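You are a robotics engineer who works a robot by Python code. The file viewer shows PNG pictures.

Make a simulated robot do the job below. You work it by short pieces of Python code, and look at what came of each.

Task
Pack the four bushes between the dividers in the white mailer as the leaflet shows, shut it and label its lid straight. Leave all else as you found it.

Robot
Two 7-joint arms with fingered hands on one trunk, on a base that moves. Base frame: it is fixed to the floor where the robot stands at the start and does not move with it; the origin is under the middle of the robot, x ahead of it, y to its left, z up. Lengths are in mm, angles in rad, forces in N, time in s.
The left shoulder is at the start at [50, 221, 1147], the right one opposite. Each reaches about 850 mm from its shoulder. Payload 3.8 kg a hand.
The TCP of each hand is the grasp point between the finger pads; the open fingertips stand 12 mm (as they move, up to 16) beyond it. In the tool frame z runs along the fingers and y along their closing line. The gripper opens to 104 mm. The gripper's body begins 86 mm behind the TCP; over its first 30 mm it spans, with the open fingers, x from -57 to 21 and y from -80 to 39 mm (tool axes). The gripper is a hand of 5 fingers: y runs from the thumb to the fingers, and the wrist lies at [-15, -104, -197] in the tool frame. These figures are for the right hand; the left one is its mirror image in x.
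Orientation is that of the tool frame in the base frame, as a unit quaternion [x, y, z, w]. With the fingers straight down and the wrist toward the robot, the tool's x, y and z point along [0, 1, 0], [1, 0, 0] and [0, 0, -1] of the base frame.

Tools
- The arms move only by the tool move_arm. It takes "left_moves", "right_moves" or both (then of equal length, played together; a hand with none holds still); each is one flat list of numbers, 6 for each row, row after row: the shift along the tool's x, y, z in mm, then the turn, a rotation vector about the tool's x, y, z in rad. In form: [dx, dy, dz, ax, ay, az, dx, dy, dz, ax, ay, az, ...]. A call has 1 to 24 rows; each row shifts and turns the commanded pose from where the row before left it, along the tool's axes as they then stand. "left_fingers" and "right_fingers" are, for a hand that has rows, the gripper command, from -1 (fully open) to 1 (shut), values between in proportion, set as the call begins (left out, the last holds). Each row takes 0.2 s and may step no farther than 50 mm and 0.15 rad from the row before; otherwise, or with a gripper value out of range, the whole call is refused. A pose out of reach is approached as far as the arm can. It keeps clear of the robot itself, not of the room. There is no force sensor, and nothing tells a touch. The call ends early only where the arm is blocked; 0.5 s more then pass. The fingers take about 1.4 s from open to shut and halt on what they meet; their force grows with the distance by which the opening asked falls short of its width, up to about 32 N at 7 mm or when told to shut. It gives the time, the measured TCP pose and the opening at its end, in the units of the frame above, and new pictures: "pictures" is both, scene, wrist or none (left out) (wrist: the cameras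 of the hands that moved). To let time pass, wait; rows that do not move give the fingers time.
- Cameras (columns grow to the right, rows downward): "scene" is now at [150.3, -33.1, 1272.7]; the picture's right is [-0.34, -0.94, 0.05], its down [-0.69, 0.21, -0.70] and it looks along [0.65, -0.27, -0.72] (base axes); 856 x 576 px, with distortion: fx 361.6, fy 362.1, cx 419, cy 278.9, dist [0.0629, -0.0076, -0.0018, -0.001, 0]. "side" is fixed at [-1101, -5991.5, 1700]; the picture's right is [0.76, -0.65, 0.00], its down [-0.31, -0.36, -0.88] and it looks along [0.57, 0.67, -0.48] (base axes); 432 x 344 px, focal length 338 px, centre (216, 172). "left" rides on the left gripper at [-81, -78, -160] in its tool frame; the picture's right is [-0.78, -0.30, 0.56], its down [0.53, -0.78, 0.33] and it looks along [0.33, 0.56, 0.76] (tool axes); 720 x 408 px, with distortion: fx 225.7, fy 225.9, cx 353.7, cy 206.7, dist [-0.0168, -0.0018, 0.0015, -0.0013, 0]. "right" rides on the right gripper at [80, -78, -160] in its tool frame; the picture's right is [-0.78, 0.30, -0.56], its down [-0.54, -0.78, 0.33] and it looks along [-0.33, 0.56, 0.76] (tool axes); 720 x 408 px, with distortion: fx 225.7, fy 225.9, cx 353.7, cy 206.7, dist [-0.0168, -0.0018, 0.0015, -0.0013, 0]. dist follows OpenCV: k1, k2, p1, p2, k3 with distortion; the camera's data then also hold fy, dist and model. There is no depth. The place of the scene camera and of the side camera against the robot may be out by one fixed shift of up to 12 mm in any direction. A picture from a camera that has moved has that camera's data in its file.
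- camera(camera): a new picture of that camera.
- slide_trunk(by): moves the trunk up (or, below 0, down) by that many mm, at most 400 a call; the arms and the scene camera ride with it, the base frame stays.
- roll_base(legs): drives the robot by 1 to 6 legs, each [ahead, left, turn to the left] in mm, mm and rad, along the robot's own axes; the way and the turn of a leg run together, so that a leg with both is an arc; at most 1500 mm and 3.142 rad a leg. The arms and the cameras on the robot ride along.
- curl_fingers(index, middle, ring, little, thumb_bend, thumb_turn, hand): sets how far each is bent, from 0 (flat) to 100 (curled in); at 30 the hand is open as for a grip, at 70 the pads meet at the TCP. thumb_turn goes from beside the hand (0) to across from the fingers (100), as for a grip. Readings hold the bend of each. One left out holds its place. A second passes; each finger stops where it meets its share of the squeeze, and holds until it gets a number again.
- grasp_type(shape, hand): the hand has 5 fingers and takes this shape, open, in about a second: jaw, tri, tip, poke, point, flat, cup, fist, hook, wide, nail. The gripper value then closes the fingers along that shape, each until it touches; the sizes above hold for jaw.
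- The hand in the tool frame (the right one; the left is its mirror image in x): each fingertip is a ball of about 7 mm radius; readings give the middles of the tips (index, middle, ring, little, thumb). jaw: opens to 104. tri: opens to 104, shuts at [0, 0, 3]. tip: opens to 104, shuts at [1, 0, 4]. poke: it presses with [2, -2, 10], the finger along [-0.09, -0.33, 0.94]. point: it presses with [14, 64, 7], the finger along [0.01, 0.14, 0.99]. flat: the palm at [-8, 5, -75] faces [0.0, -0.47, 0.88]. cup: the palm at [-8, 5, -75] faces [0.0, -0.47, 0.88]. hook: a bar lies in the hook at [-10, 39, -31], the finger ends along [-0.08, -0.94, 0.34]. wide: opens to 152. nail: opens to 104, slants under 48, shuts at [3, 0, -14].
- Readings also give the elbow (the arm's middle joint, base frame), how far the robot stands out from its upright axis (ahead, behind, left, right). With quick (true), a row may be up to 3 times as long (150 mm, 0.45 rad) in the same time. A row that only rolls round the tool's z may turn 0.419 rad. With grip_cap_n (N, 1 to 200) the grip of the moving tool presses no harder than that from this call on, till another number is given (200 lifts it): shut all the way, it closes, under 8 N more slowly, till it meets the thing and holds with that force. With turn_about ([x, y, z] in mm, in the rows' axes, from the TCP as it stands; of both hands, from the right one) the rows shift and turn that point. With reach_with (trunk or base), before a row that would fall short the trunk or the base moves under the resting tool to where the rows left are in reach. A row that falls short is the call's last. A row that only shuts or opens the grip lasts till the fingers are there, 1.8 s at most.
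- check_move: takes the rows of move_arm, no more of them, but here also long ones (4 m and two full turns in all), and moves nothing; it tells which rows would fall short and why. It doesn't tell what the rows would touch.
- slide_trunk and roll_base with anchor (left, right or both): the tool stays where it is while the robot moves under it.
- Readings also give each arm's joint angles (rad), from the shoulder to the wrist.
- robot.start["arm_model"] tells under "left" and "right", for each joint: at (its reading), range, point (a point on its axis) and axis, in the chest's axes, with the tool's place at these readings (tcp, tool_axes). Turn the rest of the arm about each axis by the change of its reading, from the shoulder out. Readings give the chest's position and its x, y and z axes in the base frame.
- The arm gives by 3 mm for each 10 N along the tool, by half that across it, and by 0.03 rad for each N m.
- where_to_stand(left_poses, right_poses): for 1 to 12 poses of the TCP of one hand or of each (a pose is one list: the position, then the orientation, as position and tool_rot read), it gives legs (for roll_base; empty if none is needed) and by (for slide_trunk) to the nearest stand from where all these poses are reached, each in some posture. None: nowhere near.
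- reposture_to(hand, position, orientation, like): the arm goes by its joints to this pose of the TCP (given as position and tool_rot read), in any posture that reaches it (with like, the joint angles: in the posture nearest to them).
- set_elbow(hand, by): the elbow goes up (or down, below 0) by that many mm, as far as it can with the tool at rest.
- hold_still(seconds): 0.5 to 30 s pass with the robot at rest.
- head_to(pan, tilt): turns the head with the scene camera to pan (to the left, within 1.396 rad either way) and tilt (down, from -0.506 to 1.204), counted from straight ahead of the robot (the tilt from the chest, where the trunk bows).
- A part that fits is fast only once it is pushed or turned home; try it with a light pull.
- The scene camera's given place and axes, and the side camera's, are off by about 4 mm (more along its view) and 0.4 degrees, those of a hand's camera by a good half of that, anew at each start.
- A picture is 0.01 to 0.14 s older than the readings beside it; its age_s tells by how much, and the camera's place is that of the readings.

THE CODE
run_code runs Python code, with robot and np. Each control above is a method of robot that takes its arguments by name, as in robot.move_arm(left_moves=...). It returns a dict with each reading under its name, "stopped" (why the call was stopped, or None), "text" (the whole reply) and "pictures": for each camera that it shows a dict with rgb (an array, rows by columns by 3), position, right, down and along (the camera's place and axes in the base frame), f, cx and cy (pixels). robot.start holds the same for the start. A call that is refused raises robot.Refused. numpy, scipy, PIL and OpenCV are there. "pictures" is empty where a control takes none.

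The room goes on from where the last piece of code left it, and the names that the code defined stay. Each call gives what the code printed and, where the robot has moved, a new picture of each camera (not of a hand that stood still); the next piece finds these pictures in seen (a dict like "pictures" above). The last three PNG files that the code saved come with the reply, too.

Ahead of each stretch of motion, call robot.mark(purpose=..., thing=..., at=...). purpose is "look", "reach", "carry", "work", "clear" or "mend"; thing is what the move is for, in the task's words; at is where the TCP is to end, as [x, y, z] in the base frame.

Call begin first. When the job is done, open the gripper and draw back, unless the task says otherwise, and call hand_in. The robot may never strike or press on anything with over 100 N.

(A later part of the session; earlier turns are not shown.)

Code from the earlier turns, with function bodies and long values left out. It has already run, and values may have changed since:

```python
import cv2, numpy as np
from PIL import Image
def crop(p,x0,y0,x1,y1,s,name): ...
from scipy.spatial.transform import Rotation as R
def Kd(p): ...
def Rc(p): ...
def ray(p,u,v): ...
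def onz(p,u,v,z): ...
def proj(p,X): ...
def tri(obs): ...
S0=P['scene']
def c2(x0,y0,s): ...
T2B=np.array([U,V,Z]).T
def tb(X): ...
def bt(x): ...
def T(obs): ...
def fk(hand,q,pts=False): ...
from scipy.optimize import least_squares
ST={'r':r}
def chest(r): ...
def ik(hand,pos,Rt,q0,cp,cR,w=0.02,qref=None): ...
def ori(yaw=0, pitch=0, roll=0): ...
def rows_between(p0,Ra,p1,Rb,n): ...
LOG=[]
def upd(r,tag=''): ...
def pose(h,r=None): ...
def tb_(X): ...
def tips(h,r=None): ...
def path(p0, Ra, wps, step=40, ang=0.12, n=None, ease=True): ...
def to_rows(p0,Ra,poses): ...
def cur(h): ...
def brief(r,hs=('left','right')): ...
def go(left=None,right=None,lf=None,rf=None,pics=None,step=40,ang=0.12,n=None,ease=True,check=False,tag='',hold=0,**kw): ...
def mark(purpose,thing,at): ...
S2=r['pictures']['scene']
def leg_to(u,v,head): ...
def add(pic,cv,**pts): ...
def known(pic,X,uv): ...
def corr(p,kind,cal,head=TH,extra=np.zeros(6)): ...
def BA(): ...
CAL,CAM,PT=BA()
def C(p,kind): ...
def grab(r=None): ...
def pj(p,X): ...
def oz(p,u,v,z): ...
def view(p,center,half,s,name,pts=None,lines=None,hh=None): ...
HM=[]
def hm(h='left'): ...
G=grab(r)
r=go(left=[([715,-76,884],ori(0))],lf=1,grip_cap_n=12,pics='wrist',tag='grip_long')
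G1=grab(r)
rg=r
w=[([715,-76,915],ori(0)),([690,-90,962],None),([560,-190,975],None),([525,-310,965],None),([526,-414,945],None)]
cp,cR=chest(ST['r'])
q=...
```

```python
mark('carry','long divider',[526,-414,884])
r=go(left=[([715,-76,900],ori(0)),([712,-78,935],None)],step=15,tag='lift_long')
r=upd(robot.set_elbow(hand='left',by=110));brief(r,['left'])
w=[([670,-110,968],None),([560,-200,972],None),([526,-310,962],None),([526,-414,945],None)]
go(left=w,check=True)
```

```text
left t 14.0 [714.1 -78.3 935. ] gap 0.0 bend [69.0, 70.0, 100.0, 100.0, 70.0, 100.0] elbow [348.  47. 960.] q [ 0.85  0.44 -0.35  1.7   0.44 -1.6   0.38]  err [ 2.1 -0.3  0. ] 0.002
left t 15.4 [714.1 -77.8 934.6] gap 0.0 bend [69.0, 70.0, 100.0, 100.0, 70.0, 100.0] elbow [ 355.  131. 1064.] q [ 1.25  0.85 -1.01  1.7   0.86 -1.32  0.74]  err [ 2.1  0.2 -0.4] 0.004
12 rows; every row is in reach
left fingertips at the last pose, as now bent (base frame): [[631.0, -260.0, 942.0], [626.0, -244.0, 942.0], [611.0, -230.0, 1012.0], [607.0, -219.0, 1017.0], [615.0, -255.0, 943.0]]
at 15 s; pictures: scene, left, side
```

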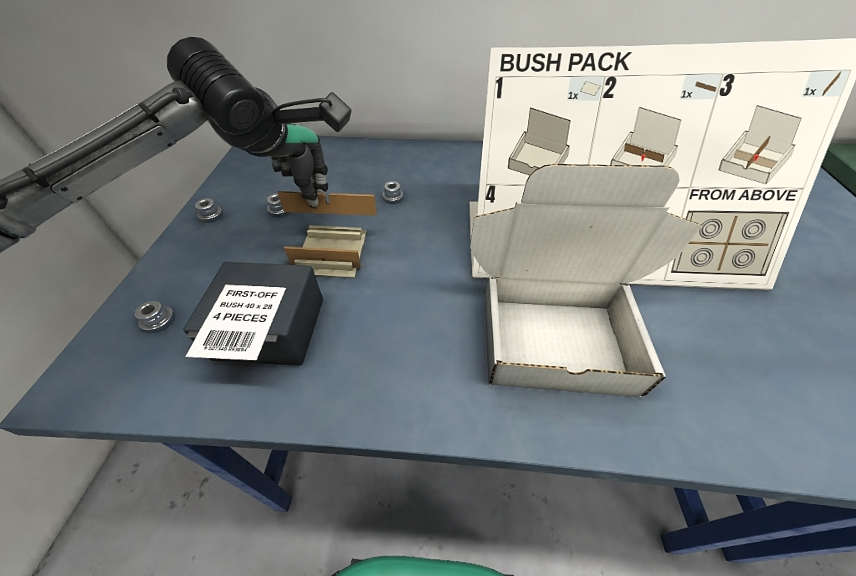

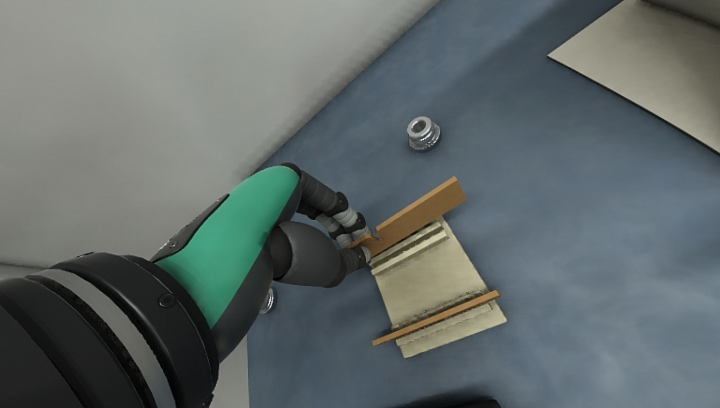

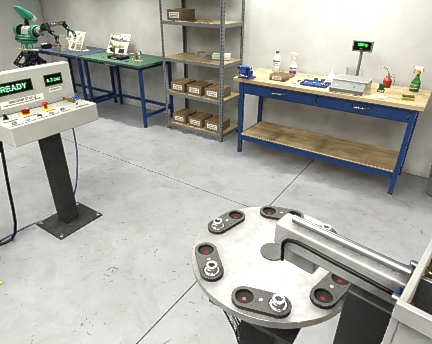

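```python
G=grab();rh=ST['r']
ca=view(G['L'],[714,-105,925],75,8,'a.png')
cb=view(G['S'],[714,-98,925],60,10,'b.png',hh=35)
```

```text
a.png c2(314,159,8)
b.png c2(269,169,10)
at 15 s; pictures: a.png, b.png
```

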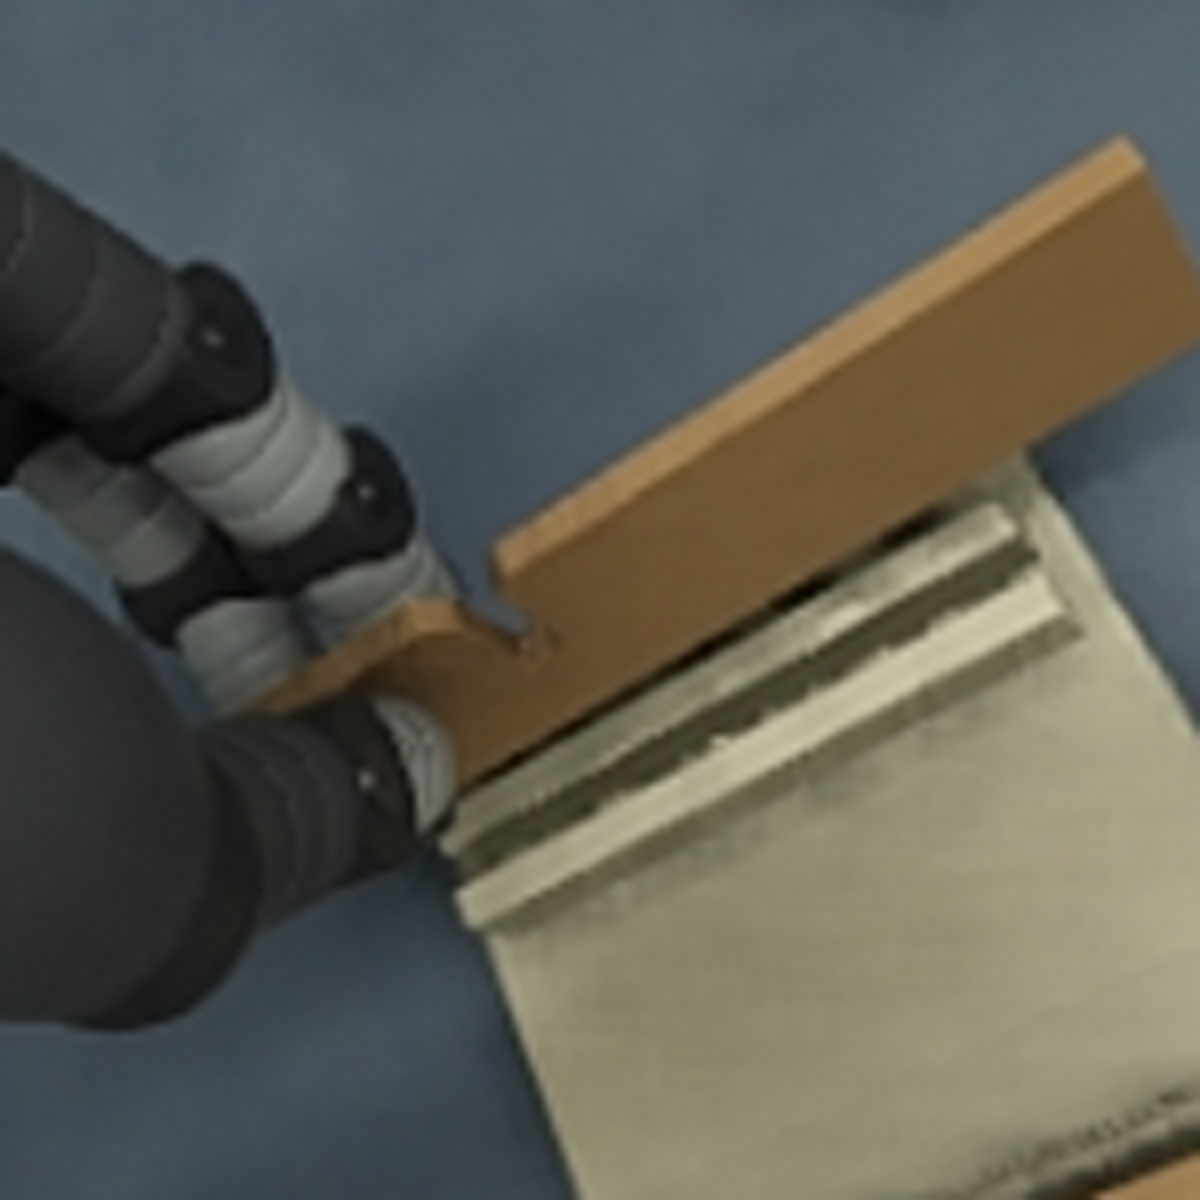

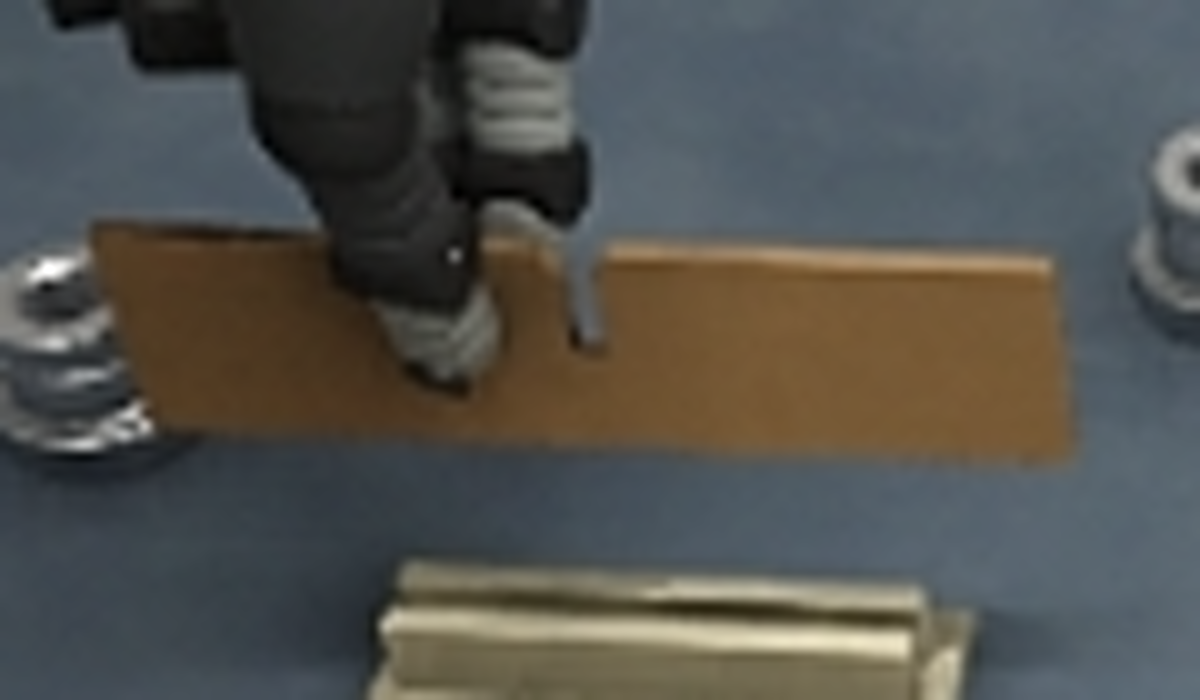

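```python
def boxlines(Pm,Rm,t,L,H):
    c=lambda a,b,z:Pm+Rm@np.array([a*t/2,b*L/2,z*H])
    return [[c(s,-1,0),c(s,1,0),c(s,1,1),c(s,-1,1),c(s,-1,0)] for s in (-1,1)]
def fitpose(obs,P0,Rn=np.eye(3),pri=None):
    def f(x):
        Rm=R.from_rotvec(x[3:6]).as_matrix()@Rn
        res=[pj(p,x[:3]+Rm@np.array(m))[0]-uv for p,m,uv in obs]
        return np.r_[np.concatenate(res),(x[3:6]*(pri if pri is not None else 1))]
    s=least_squares(f,np.r_[P0,0,0,0]);print('fit',s.x[:3].round(1),'rot deg',np.degrees(s.x[3:6]).round(1),'res',s.fun[:-3].round(1))
    return s.x[:3],R.from_rotvec(s.x[3:6]).as_matrix()@Rn
# dimensions from the rack pictures
a_=c2(269,128,5)
print(oz(G1['L'],*a_(935,259),893),oz(G1['L'],*a_(950,278),893),oz(G1['L'],*a_(995,374),855),oz(G1['L'],*a_(533,505),893))
a_=c2(218,103,4)
t_,L_,H_=4,146.5,38
obs=[(G['L'],(2,-L_/2,H_),ca(1121,134)),(G['L'],(-2,-L_/2,H_),ca(1145,165)),(G['L'],(2,-5.5,H_),ca(495,548)),(G['L'],(-2,-5.5,H_),ca(509,578)),(G['L'],(-2,-L_/2,0),ca(1222,327)),
 (G['S'],(2,L_/2,H_),cb(93,220)),(G['S'],(2,-L_/2,H_),cb(1051,257)),(G['S'],(-2,-L_/2,0),cb(1076,466)),(G['S'],(-2,L_/2,0),cb(160,430))]
Pd,Rd=fitpose(obs,[714,-97,905])
view(G['L'],[714,-125,925],85,7,'a.png',lines=boxlines(Pd,Rd,t_,L_,H_),hh=60)
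view(G['S'],[714,-98,925],60,10,'b.png',hh=35,lines=boxlines(Pd,Rd,t_,L_,H_))
p,Rm=pose('left');print(Rm.T@(Pd-p),np.degrees(R.from_matrix(Rm@ori(0).T).as_rotvec()))
```

```text
[ 717.  -168.5  893. ] [ 713.4 -168.6  893. ] [ 713.9 -168.5  855. ] [ 717.7 -101.1  893. ]
fit [713.4 -97.4 907.2] rot deg [0.8 0.1 1.9] res [-0.1  0.1  0.2  0.2 -0.1 -0.1  0.   0.3 -0.4  0.2  0.3 -0.3  0.7 -0.6
  0.1  0.   0.1  0.4]
a.png c2(324,162,7)
b.png c2(269,169,10)
[-19.63935438  -0.59160576  27.31599935] [0.11402478 0.22935005 0.00820447]
at 15 s; pictures: a.png, b.png
```

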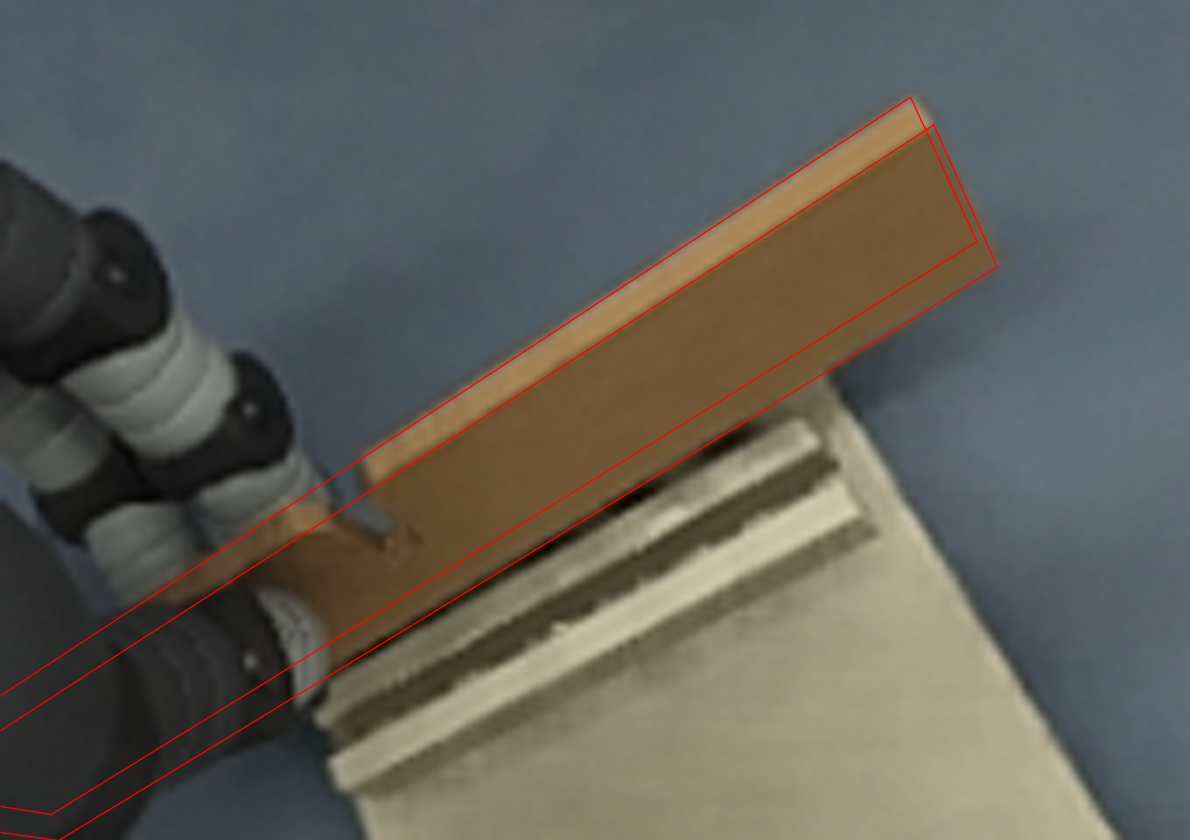

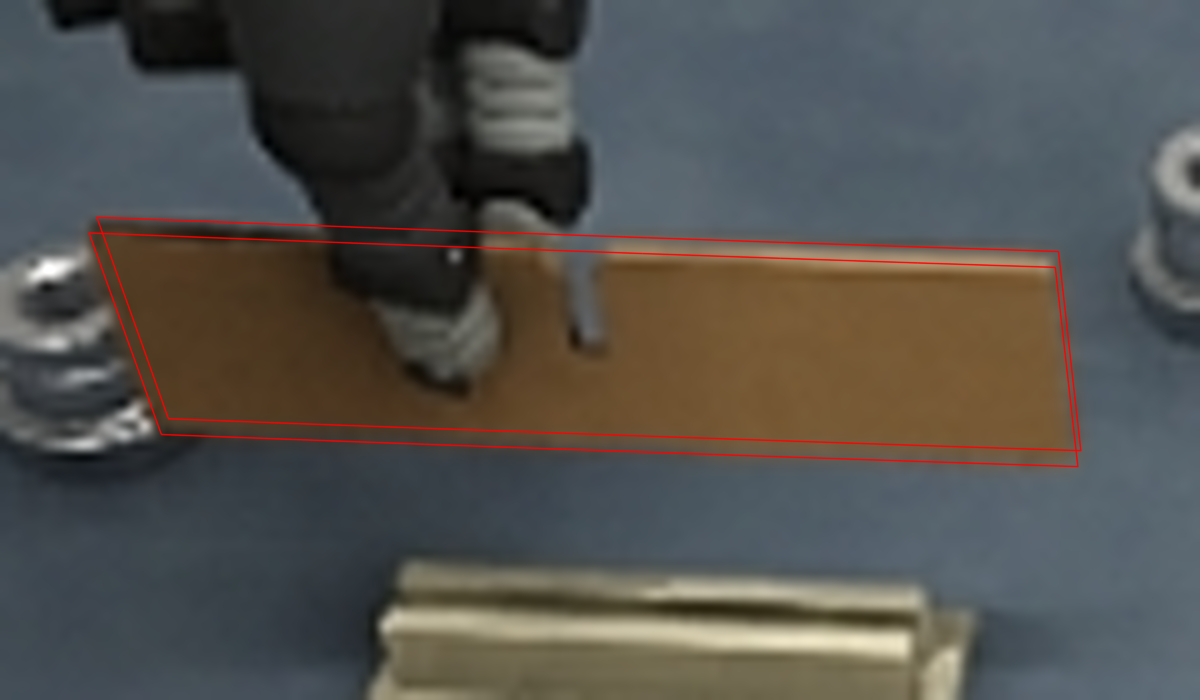

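```python
def inhand(h,Po,Ro,r=None):
    p,Rm=pose(h,r);return Rm.T@(Po-p),Rm.T@Ro
def tcp_for(ih,Po,Ro=np.eye(3)):
    Rm=Ro@ih[1].T;return np.array(Po,float)-Rm@ih[0],Rm
IH=inhand('left',Pd,Rd)
pT,RT=tcp_for(IH,[528,-434,917]);print(pT)
w=[([670,-110,968],None),([560,-200,972],None),([526,-310,962],RT),(pT,RT)]
r=go(left=w,pics='both',tag='hover_long')
G=grab(r)
p,Rm=pose('left');Pd=p+Rm@IH[0];Rd=Rm@IH[1]
def rect(u0,u1,v0,v1,z): return [[u0,v0,z],[u1,v0,z],[u1,v1,z],[u0,v1,z],[u0,v0,z]]
BOXL=[rect(464,593,-343.7,-523.5,905.5),rect(467,589,-355,-513,905.5),rect(467,589,-355,-513,855)]
ca=view(G['L'],[528,-450,890],160,4,'a.png',lines=BOXL+boxlines(Pd,Rd,3.5,L_,H_),hh=140)
cb=view(G['R'],[528,-450,890],130,5,'b.png',lines=BOXL+boxlines(Pd,Rd,3.5,L_,H_),hh=130)
cc=view(G['S'],[528,-450,890],120,5,'c.png',lines=BOXL+boxlines(Pd,Rd,3.5,L_,H_),hh=100)
```

```text
[ 529.28096493 -414.04756668  944.06432323]
left t 18.2 [ 530.7 -415.6  943.8] gap 0.0 bend [70.0, 71.0, 100.0, 100.0, 70.0, 100.0] elbow [ 444.  -70. 1091.] q [ 1.5   0.1  -1.43  1.84  0.75 -1.76  1.56]  err [ 1.4 -1.5 -0.3] 0.002
a.png c2(256,102,4)
b.png c2(0,66,5)
c.png c2(457,229,5)
at 18 s; pictures: scene, left, side, a.png, b.png, c.png
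```

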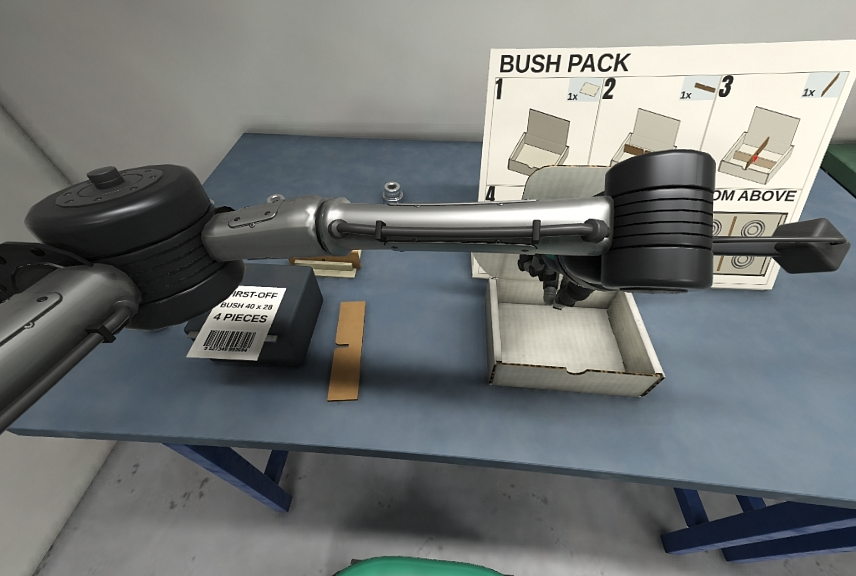

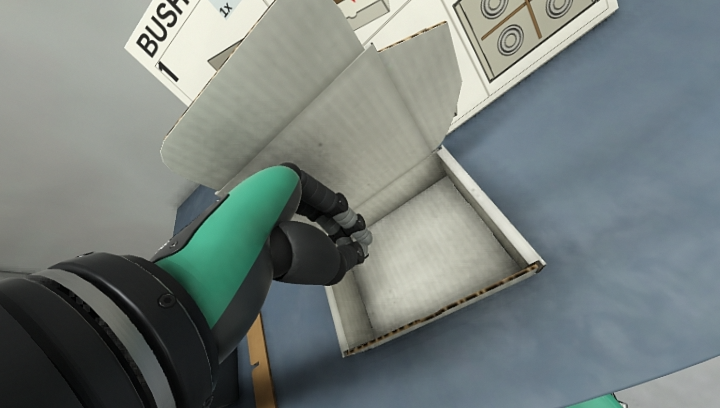

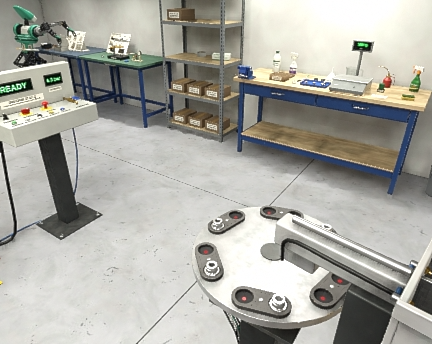

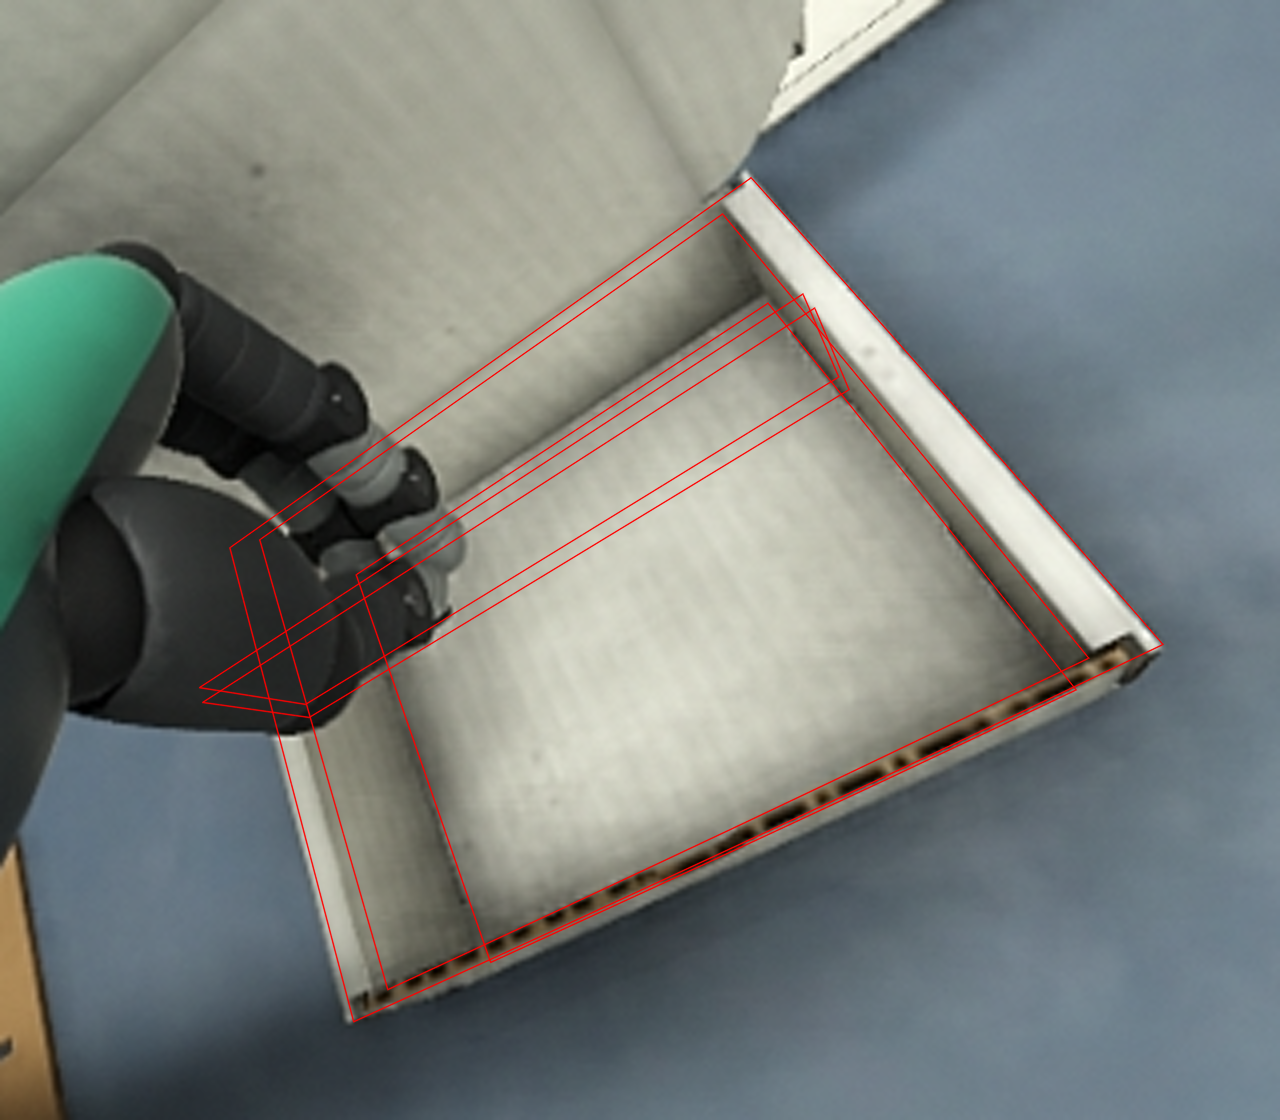

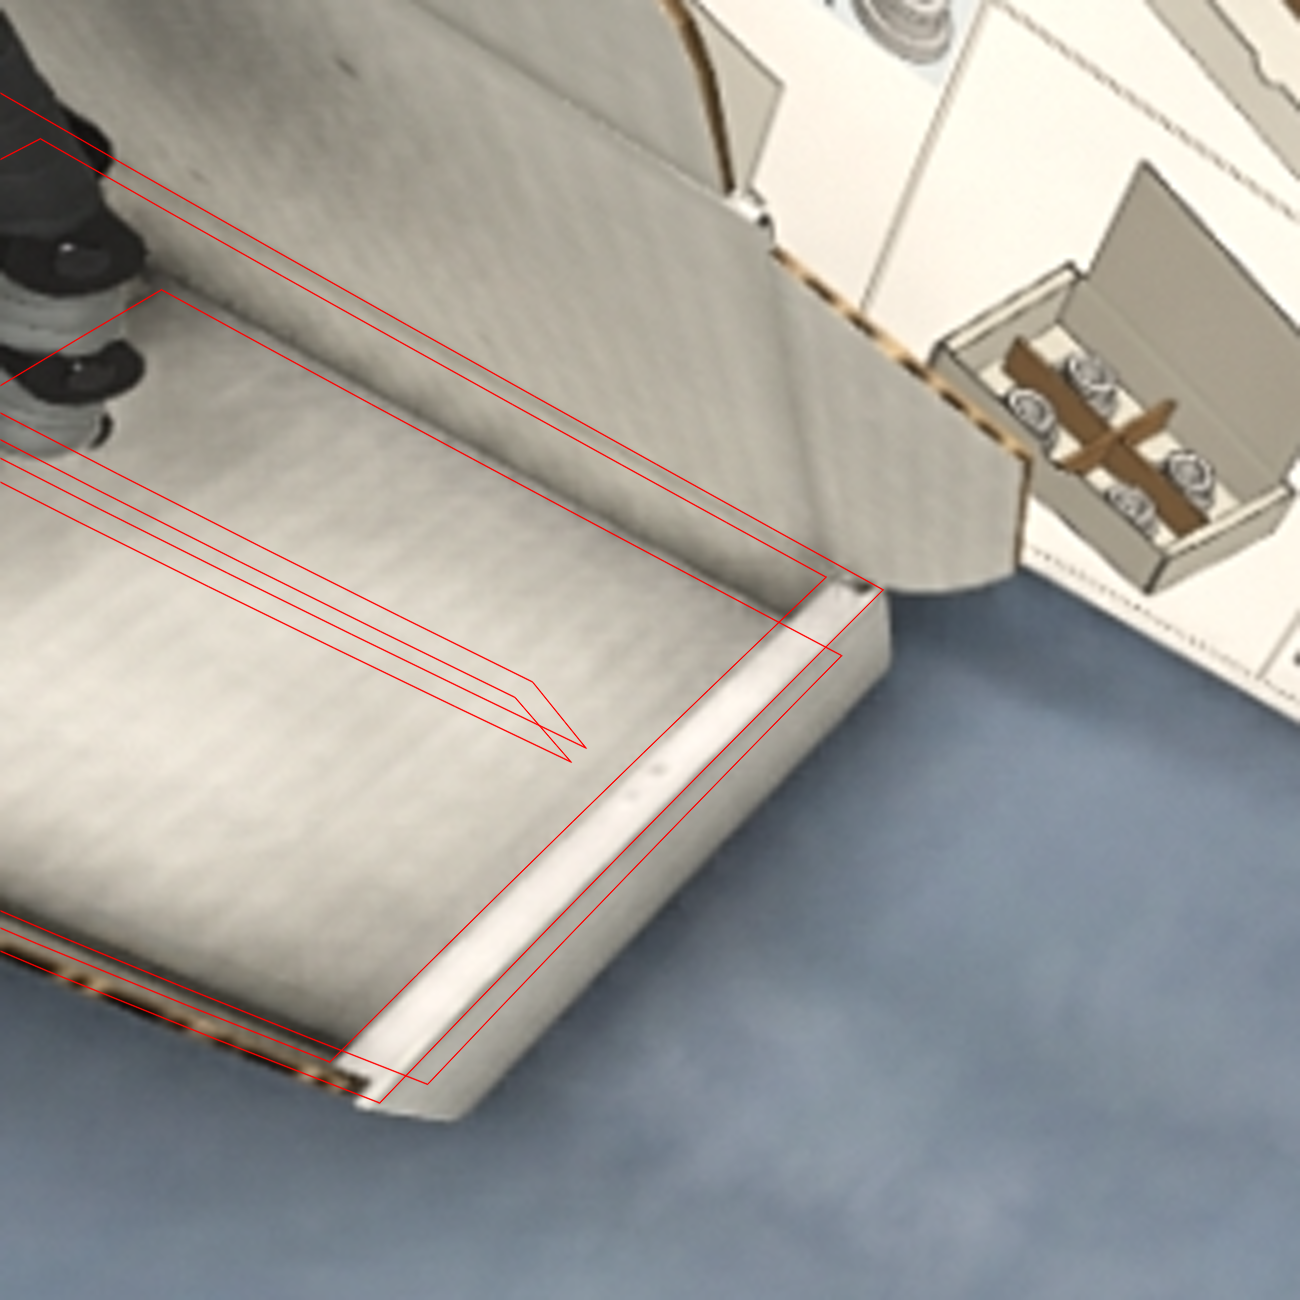

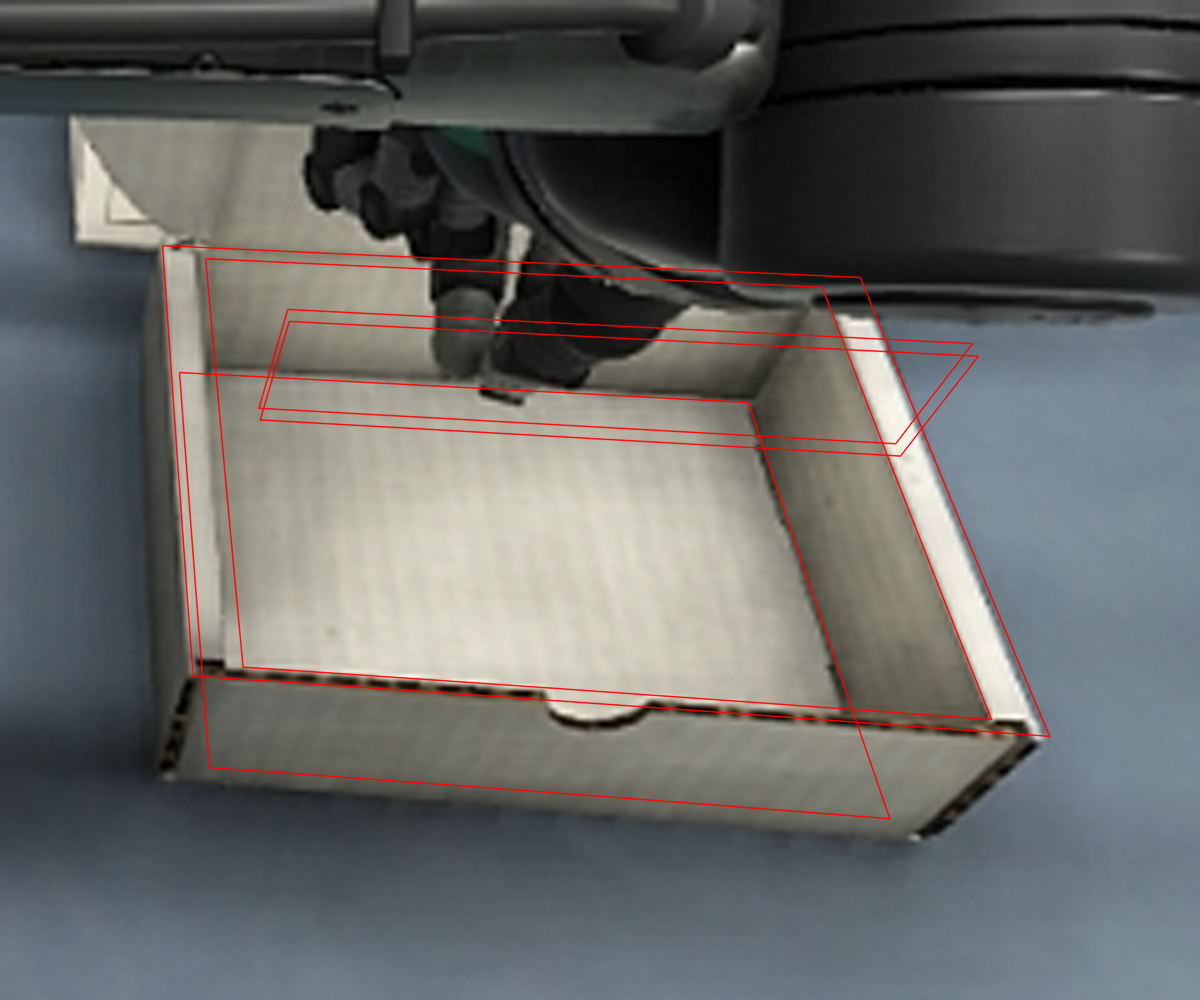

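```python
ca=view(G['S'],[345,350],75,8,'a.png')
cb=view(G['L'],[260,350],58,10,'b.png')
S4c=CAM['S4'];cs=c2(120,105,5)
for n,uv in dict(topBR=(965,808),topFR=(843,1152),topFL=(325,1128),topBL=(525,788)).items(): print(n,oz(S4c,*cs(*uv),927))
for n,uv in dict(botBR=(1020,970),botFR=(917,1298)).items(): print(n,oz(S4c,*cs(*uv),851.5))
for uv in [(10,429),(300,447),(600,474),(850,499)]: print('edge',oz(G['S'],*uv,851.5))
```

```text
a.png c2(270,275,8)
b.png c2(202,292,10)
topBR [ 578.9 -108.3  927. ]
topFR [ 472.4 -109.6  927. ]
topFL [471.8   7.1 927. ]
topBL [578.1   8.5 927. ]
botBR [ 583.6 -105.7  851.5]
botFR [ 476.2 -106.3  851.5]
edge [382.2 189.3 851.5]
edge [ 378.3 -132.5  851.5]
edge [ 376.  -452.   851.5]
edge [ 377.8 -678.3  851.5]
at 18 s; pictures: a.png, b.png
```

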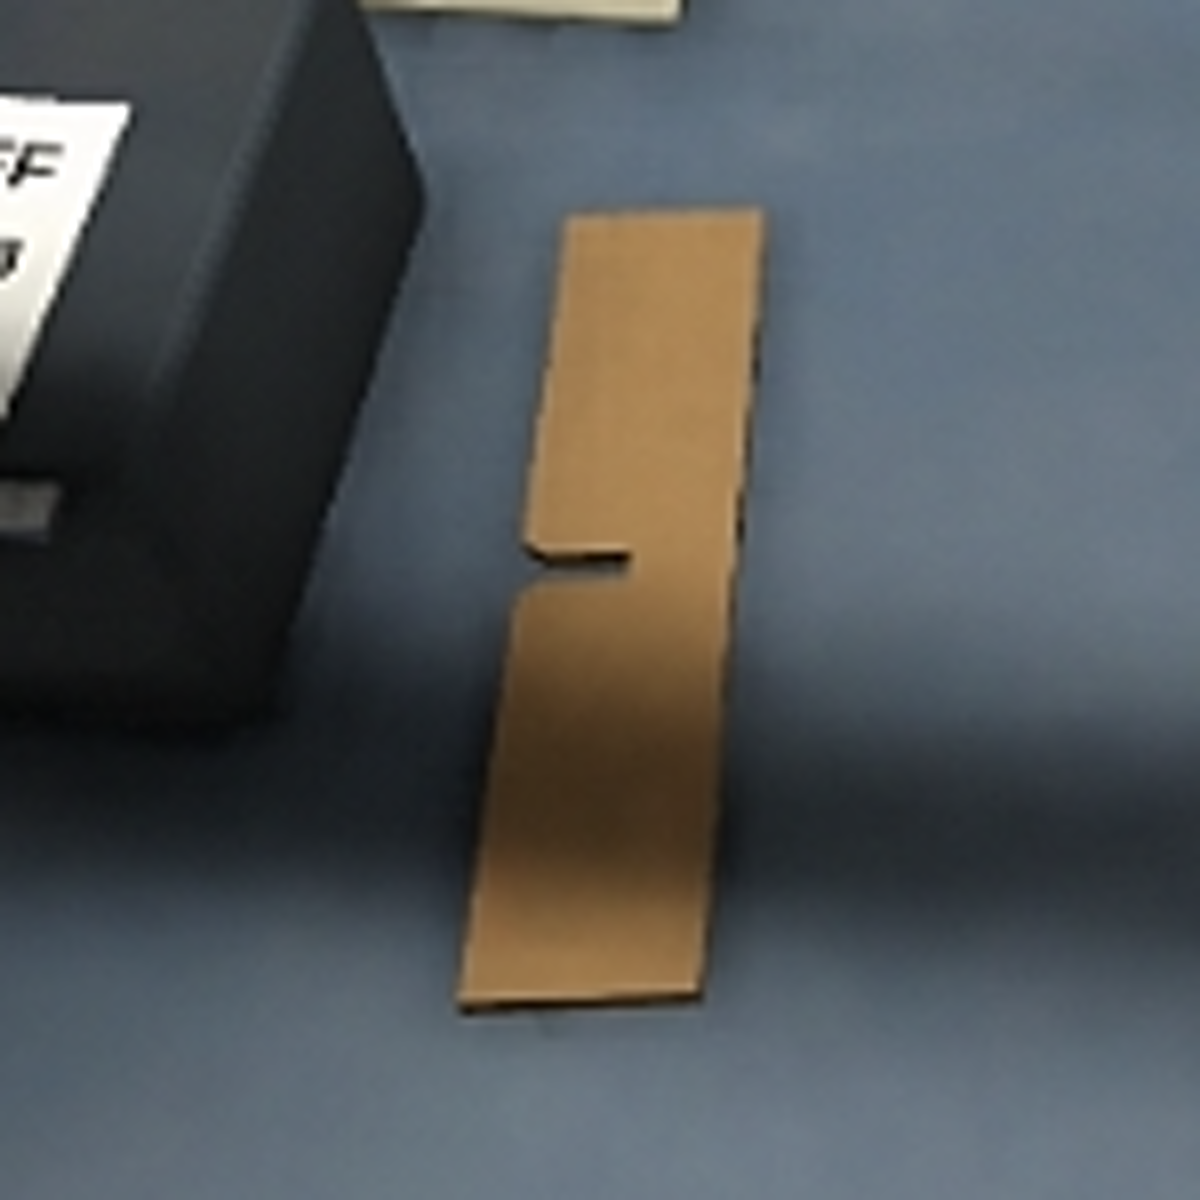

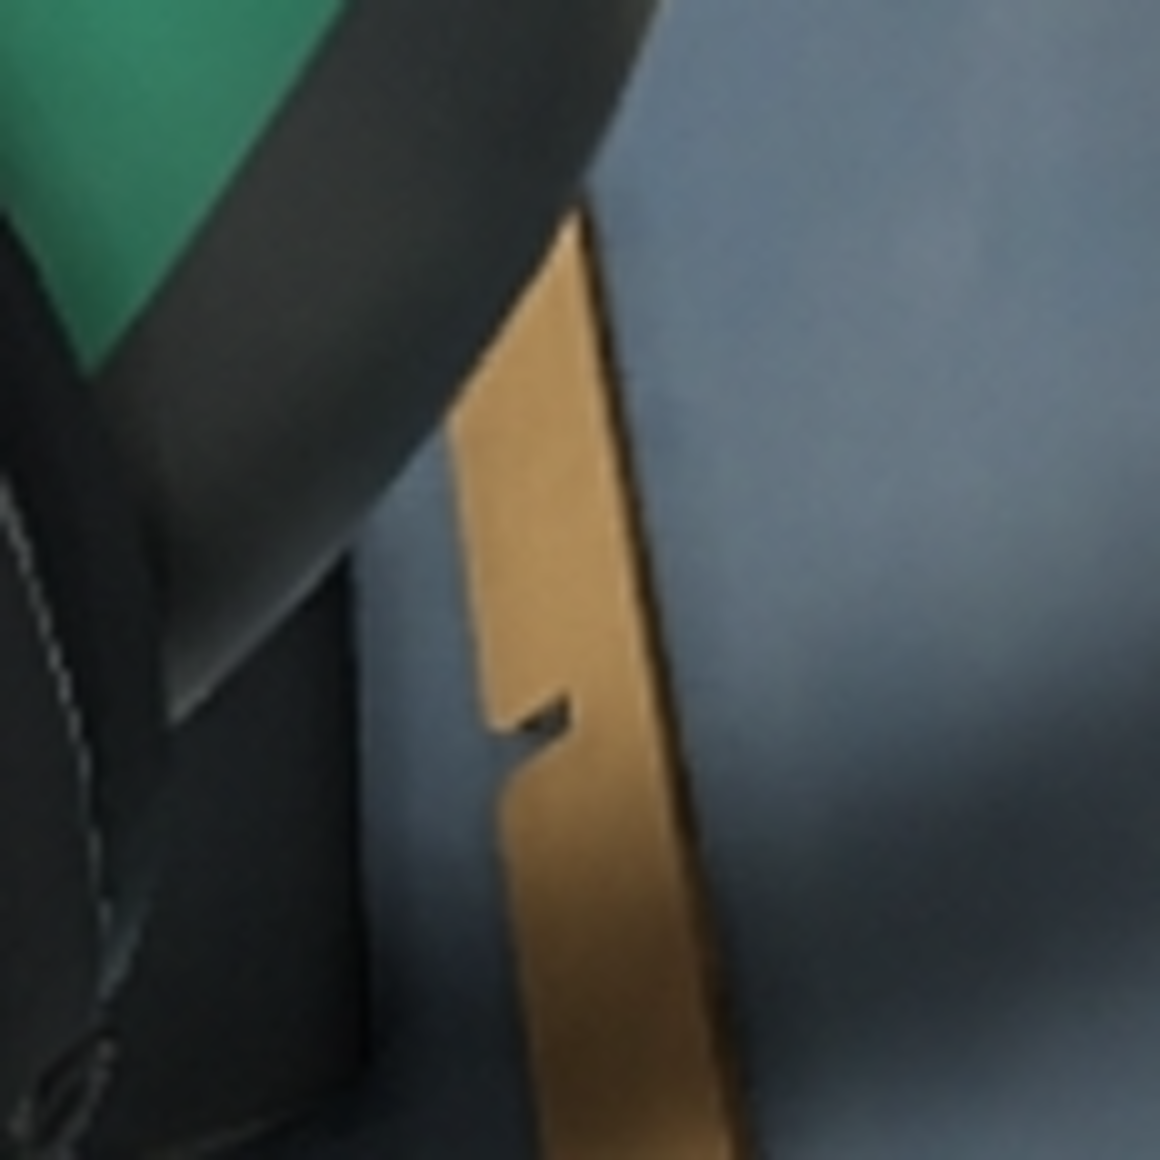

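```python
Cn=np.array([oz(G['S'],*ca(*uv),855) for uv in [(566,216),(764,208),(702,985),(459,1000)]]);print(Cn,Cn.mean(0))
ax=(Cn[0]+Cn[1]-Cn[2]-Cn[3])/2;print(np.linalg.norm(ax),np.degrees(np.arctan2(ax[1],ax[0])),np.linalg.norm(Cn[0]-Cn[1]),np.linalg.norm(Cn[2]-Cn[3]))
print(T([(G['S'],*ca(631,549)),(G['L'],*cb(571,690))]))
print([oz(G['S'],*ca(*uv),855) for uv in [(524,537),(516,601),(631,549),(628,579)]])
cp,cR=chest(ST['r'])
def tryik(h,p,o,q0=None):
    cp,cR=chest(ST['r'])
    q,e,el=ik(h,bt(p),T2B@o,np.array(ST['r'][h+'_joint angles']) if q0 is None else q0,cp,cR)
    print(h,np.round(p),q.round(2),'err',round(e,1),'elbow',tb(el).round(),'wrist',(np.array(p)+o@np.array([15 if h=='left' else -15,-104,-197])).round());return q
tryik('right',[490,-172,858],ori(83))
tryik('left',[490,-172,858],ori(-97))
for pr,pl in ((60,-30),(75,-15),(45,-45)):
  for z in (960,1000):
    tryik('right',[520,-270,z],ori(0,pr));tryik('left',[520,-220,z],ori(0,pl))
```

```text
[[ 577.2 -132.9  855. ]
 [ 581.3 -168.8  855. ]
 [ 435.4 -185.3  855. ]
 [ 430.9 -149.6  855. ]] [ 506.2  -159.15  855.  ]
147.04002856365338 6.482193762628645 36.13336408362775 35.98249574445887
(array([ 508.2, -159.2,  854.8]), [0.5, 0.5])
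[array([ 509.7, -140.8,  855. ]), array([ 497.7, -142.3,  855. ]), array([ 508.6, -159.1,  855. ]), array([ 502.9, -159.8,  855. ])]
right [ 490 -172  858] [ 1.08  0.34 -1.21  1.85  1.1  -1.19 -0.12] err 0.0 elbow [ 392. -584.  987.] wrist [ 492. -277. 1055.]
left [ 490 -172  858] [ 0.88  1.01 -0.91  2.05  1.65 -1.24 -0.87] err 0.0 elbow [ 288.  164. 1030.] wrist [ 518.  -71. 1055.]
right [ 520 -270  960] [-1.13  2.55  0.81  2.49  2.84  1.6  -1.  ] err 85.3 elbow [ 404. -659. 1201.] wrist [ 297. -285.  968.]
left [ 520 -220  960] [ 1.4   0.63 -1.12  1.95  1.3  -1.86  1.2 ] err 0.0 elbow [ 399.   80. 1081.] wrist [ 528. -205. 1183.]
right [ 520 -270 1000] [-1.13  2.55  0.88  2.49  2.84  1.63 -1.06] err 76.2 elbow [ 405. -658. 1203.] wrist [ 297. -285. 1008.]
left [ 520 -220 1000] [ 1.45  0.6  -1.06  1.93  1.36 -1.94  1.21] err 0.0 elbow [ 407.   72. 1094.] wrist [ 528. -205. 1223.]
right [ 520 -270  960] [-0.28  0.02 -0.79  2.11  0.93  0.68 -1.42] err 0.0 elbow [  55. -499.  871.] wrist [ 303. -285.  911.]
left [ 520 -220  960] [ 1.43  0.72 -1.2   2.17  1.12 -1.76  1.31] err 0.0 elbow [ 387.  102. 1092.] wrist [ 471. -205. 1177.]
right [ 520 -270 1000] [ 0.71  0.45 -1.52  2.2  -1.35 -1.56  1.38] err 0.0 elbow [ 307. -612.  916.] wrist [ 303. -285.  951.]
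left [ 520 -220 1000] [ 1.48  0.69 -1.11  2.15  1.19 -1.85  1.3 ] err 0.0 elbow [ 395.   94. 1103.] wrist [ 471. -205. 1217.]
right [ 520 -270  960] [-1.13  2.55  0.77  2.49  2.84  1.54 -0.93] err 79.6 elbow [ 404. -660. 1201.] wrist [ 307. -285. 1026.]
left [ 520 -220  960] [ 1.37  0.53 -1.07  1.72  1.44 -1.98  1.12] err 0.0 elbow [ 411.   54. 1070.] wrist [ 586. -205. 1173.]
right [ 520 -270 1000] [-1.13  2.55  0.84  2.49  2.84  1.58 -0.98] err 80.1 elbow [ 404. -658. 1202.] wrist [ 307. -285. 1066.]
left [ 520 -220 1000] [ 1.5   0.54 -1.12  1.7   1.56 -1.99  1.14] err 0.0 elbow [ 418.   56. 1103.] wrist [ 586. -205. 1213.]
at 18 s; pictures: none, as the robot has not moved
```

```python
def L_(tag): return [x for t_,x in LOG if t_==tag][-1]
def toolray(p,r,h,uv):
    o,d=ray(p,*uv);pp,Rm=pose(h,r);return Rm.T@(tb_(o)-pp),Rm.T@tb_(d)
def onx(p,r,h,uv,x):
    o,d=toolray(p,r,h,uv);return (o+d*(x-o[0])/d[0]).round(1)
r1=L_('pre_long');Gp={'L':C(r1['pictures']['left'],'L'),'S':C(r1['pictures']['scene'],'S')}
cl=c2(218,103,4);cs=c2(200,85,5);pp,Rm=pose('left',r1)
for n,ul,us in [('PIP',(469,335),(641,388)),('DIP',(543,406),(649,468)),('thIP',(600,720),(565,578))]:
    X,e=tri([(Gp['L'],*cl(*ul)),(Gp['S'],*cs(*us))]);print(n,(Rm.T@(tb_(X)-pp)).round(1),e,onx(Gp['L'],r1,'left',cl(*ul),-17))
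cl=c2(269,128,5);cs=c2(264,155,8);pp,Rm=pose('left',rg)
for n,ul,us in [('PIP',(357,368),(536,331)),('DIP',(453,463),(550,455)),('thIP',(453,654),(460,530))]:
    X,e=tri([(G1['L'],*cl(*ul)),(G1['S'],*cs(*us))]);print(n,(Rm.T@(tb_(X)-pp)).round(1),e,onx(G1['L'],rg,'left',cl(*ul),-17))
crop(S0,560,20,760,220,6,'a.png')
crop(S2,470,0,660,200,6,'b.png')
```

```text
PIP [-16.   38.4 -35.5] [0.6, 0.6] [-17.   35.5 -38.7]
DIP [-15.5  30.8 -12.3] [0.6, 0.6] [-17.   27.2 -17.1]
thIP [ -8.3 -36.5 -19.9] [0.8, 0.8] [-17.  -42.3 -38.7]
PIP [-19.4  18.5 -40.8] [0.2, 0.2] [-17.   22.7 -35.6]
DIP [-17.7  12.3 -14.9] [0.5, 0.5] [-17.   12.5 -14.7]
thIP [ -8.  -17.3 -18.9] [0.1, 0.1] [-17.  -24.9 -36.2]
at 18 s; pictures: a.png, b.png
```

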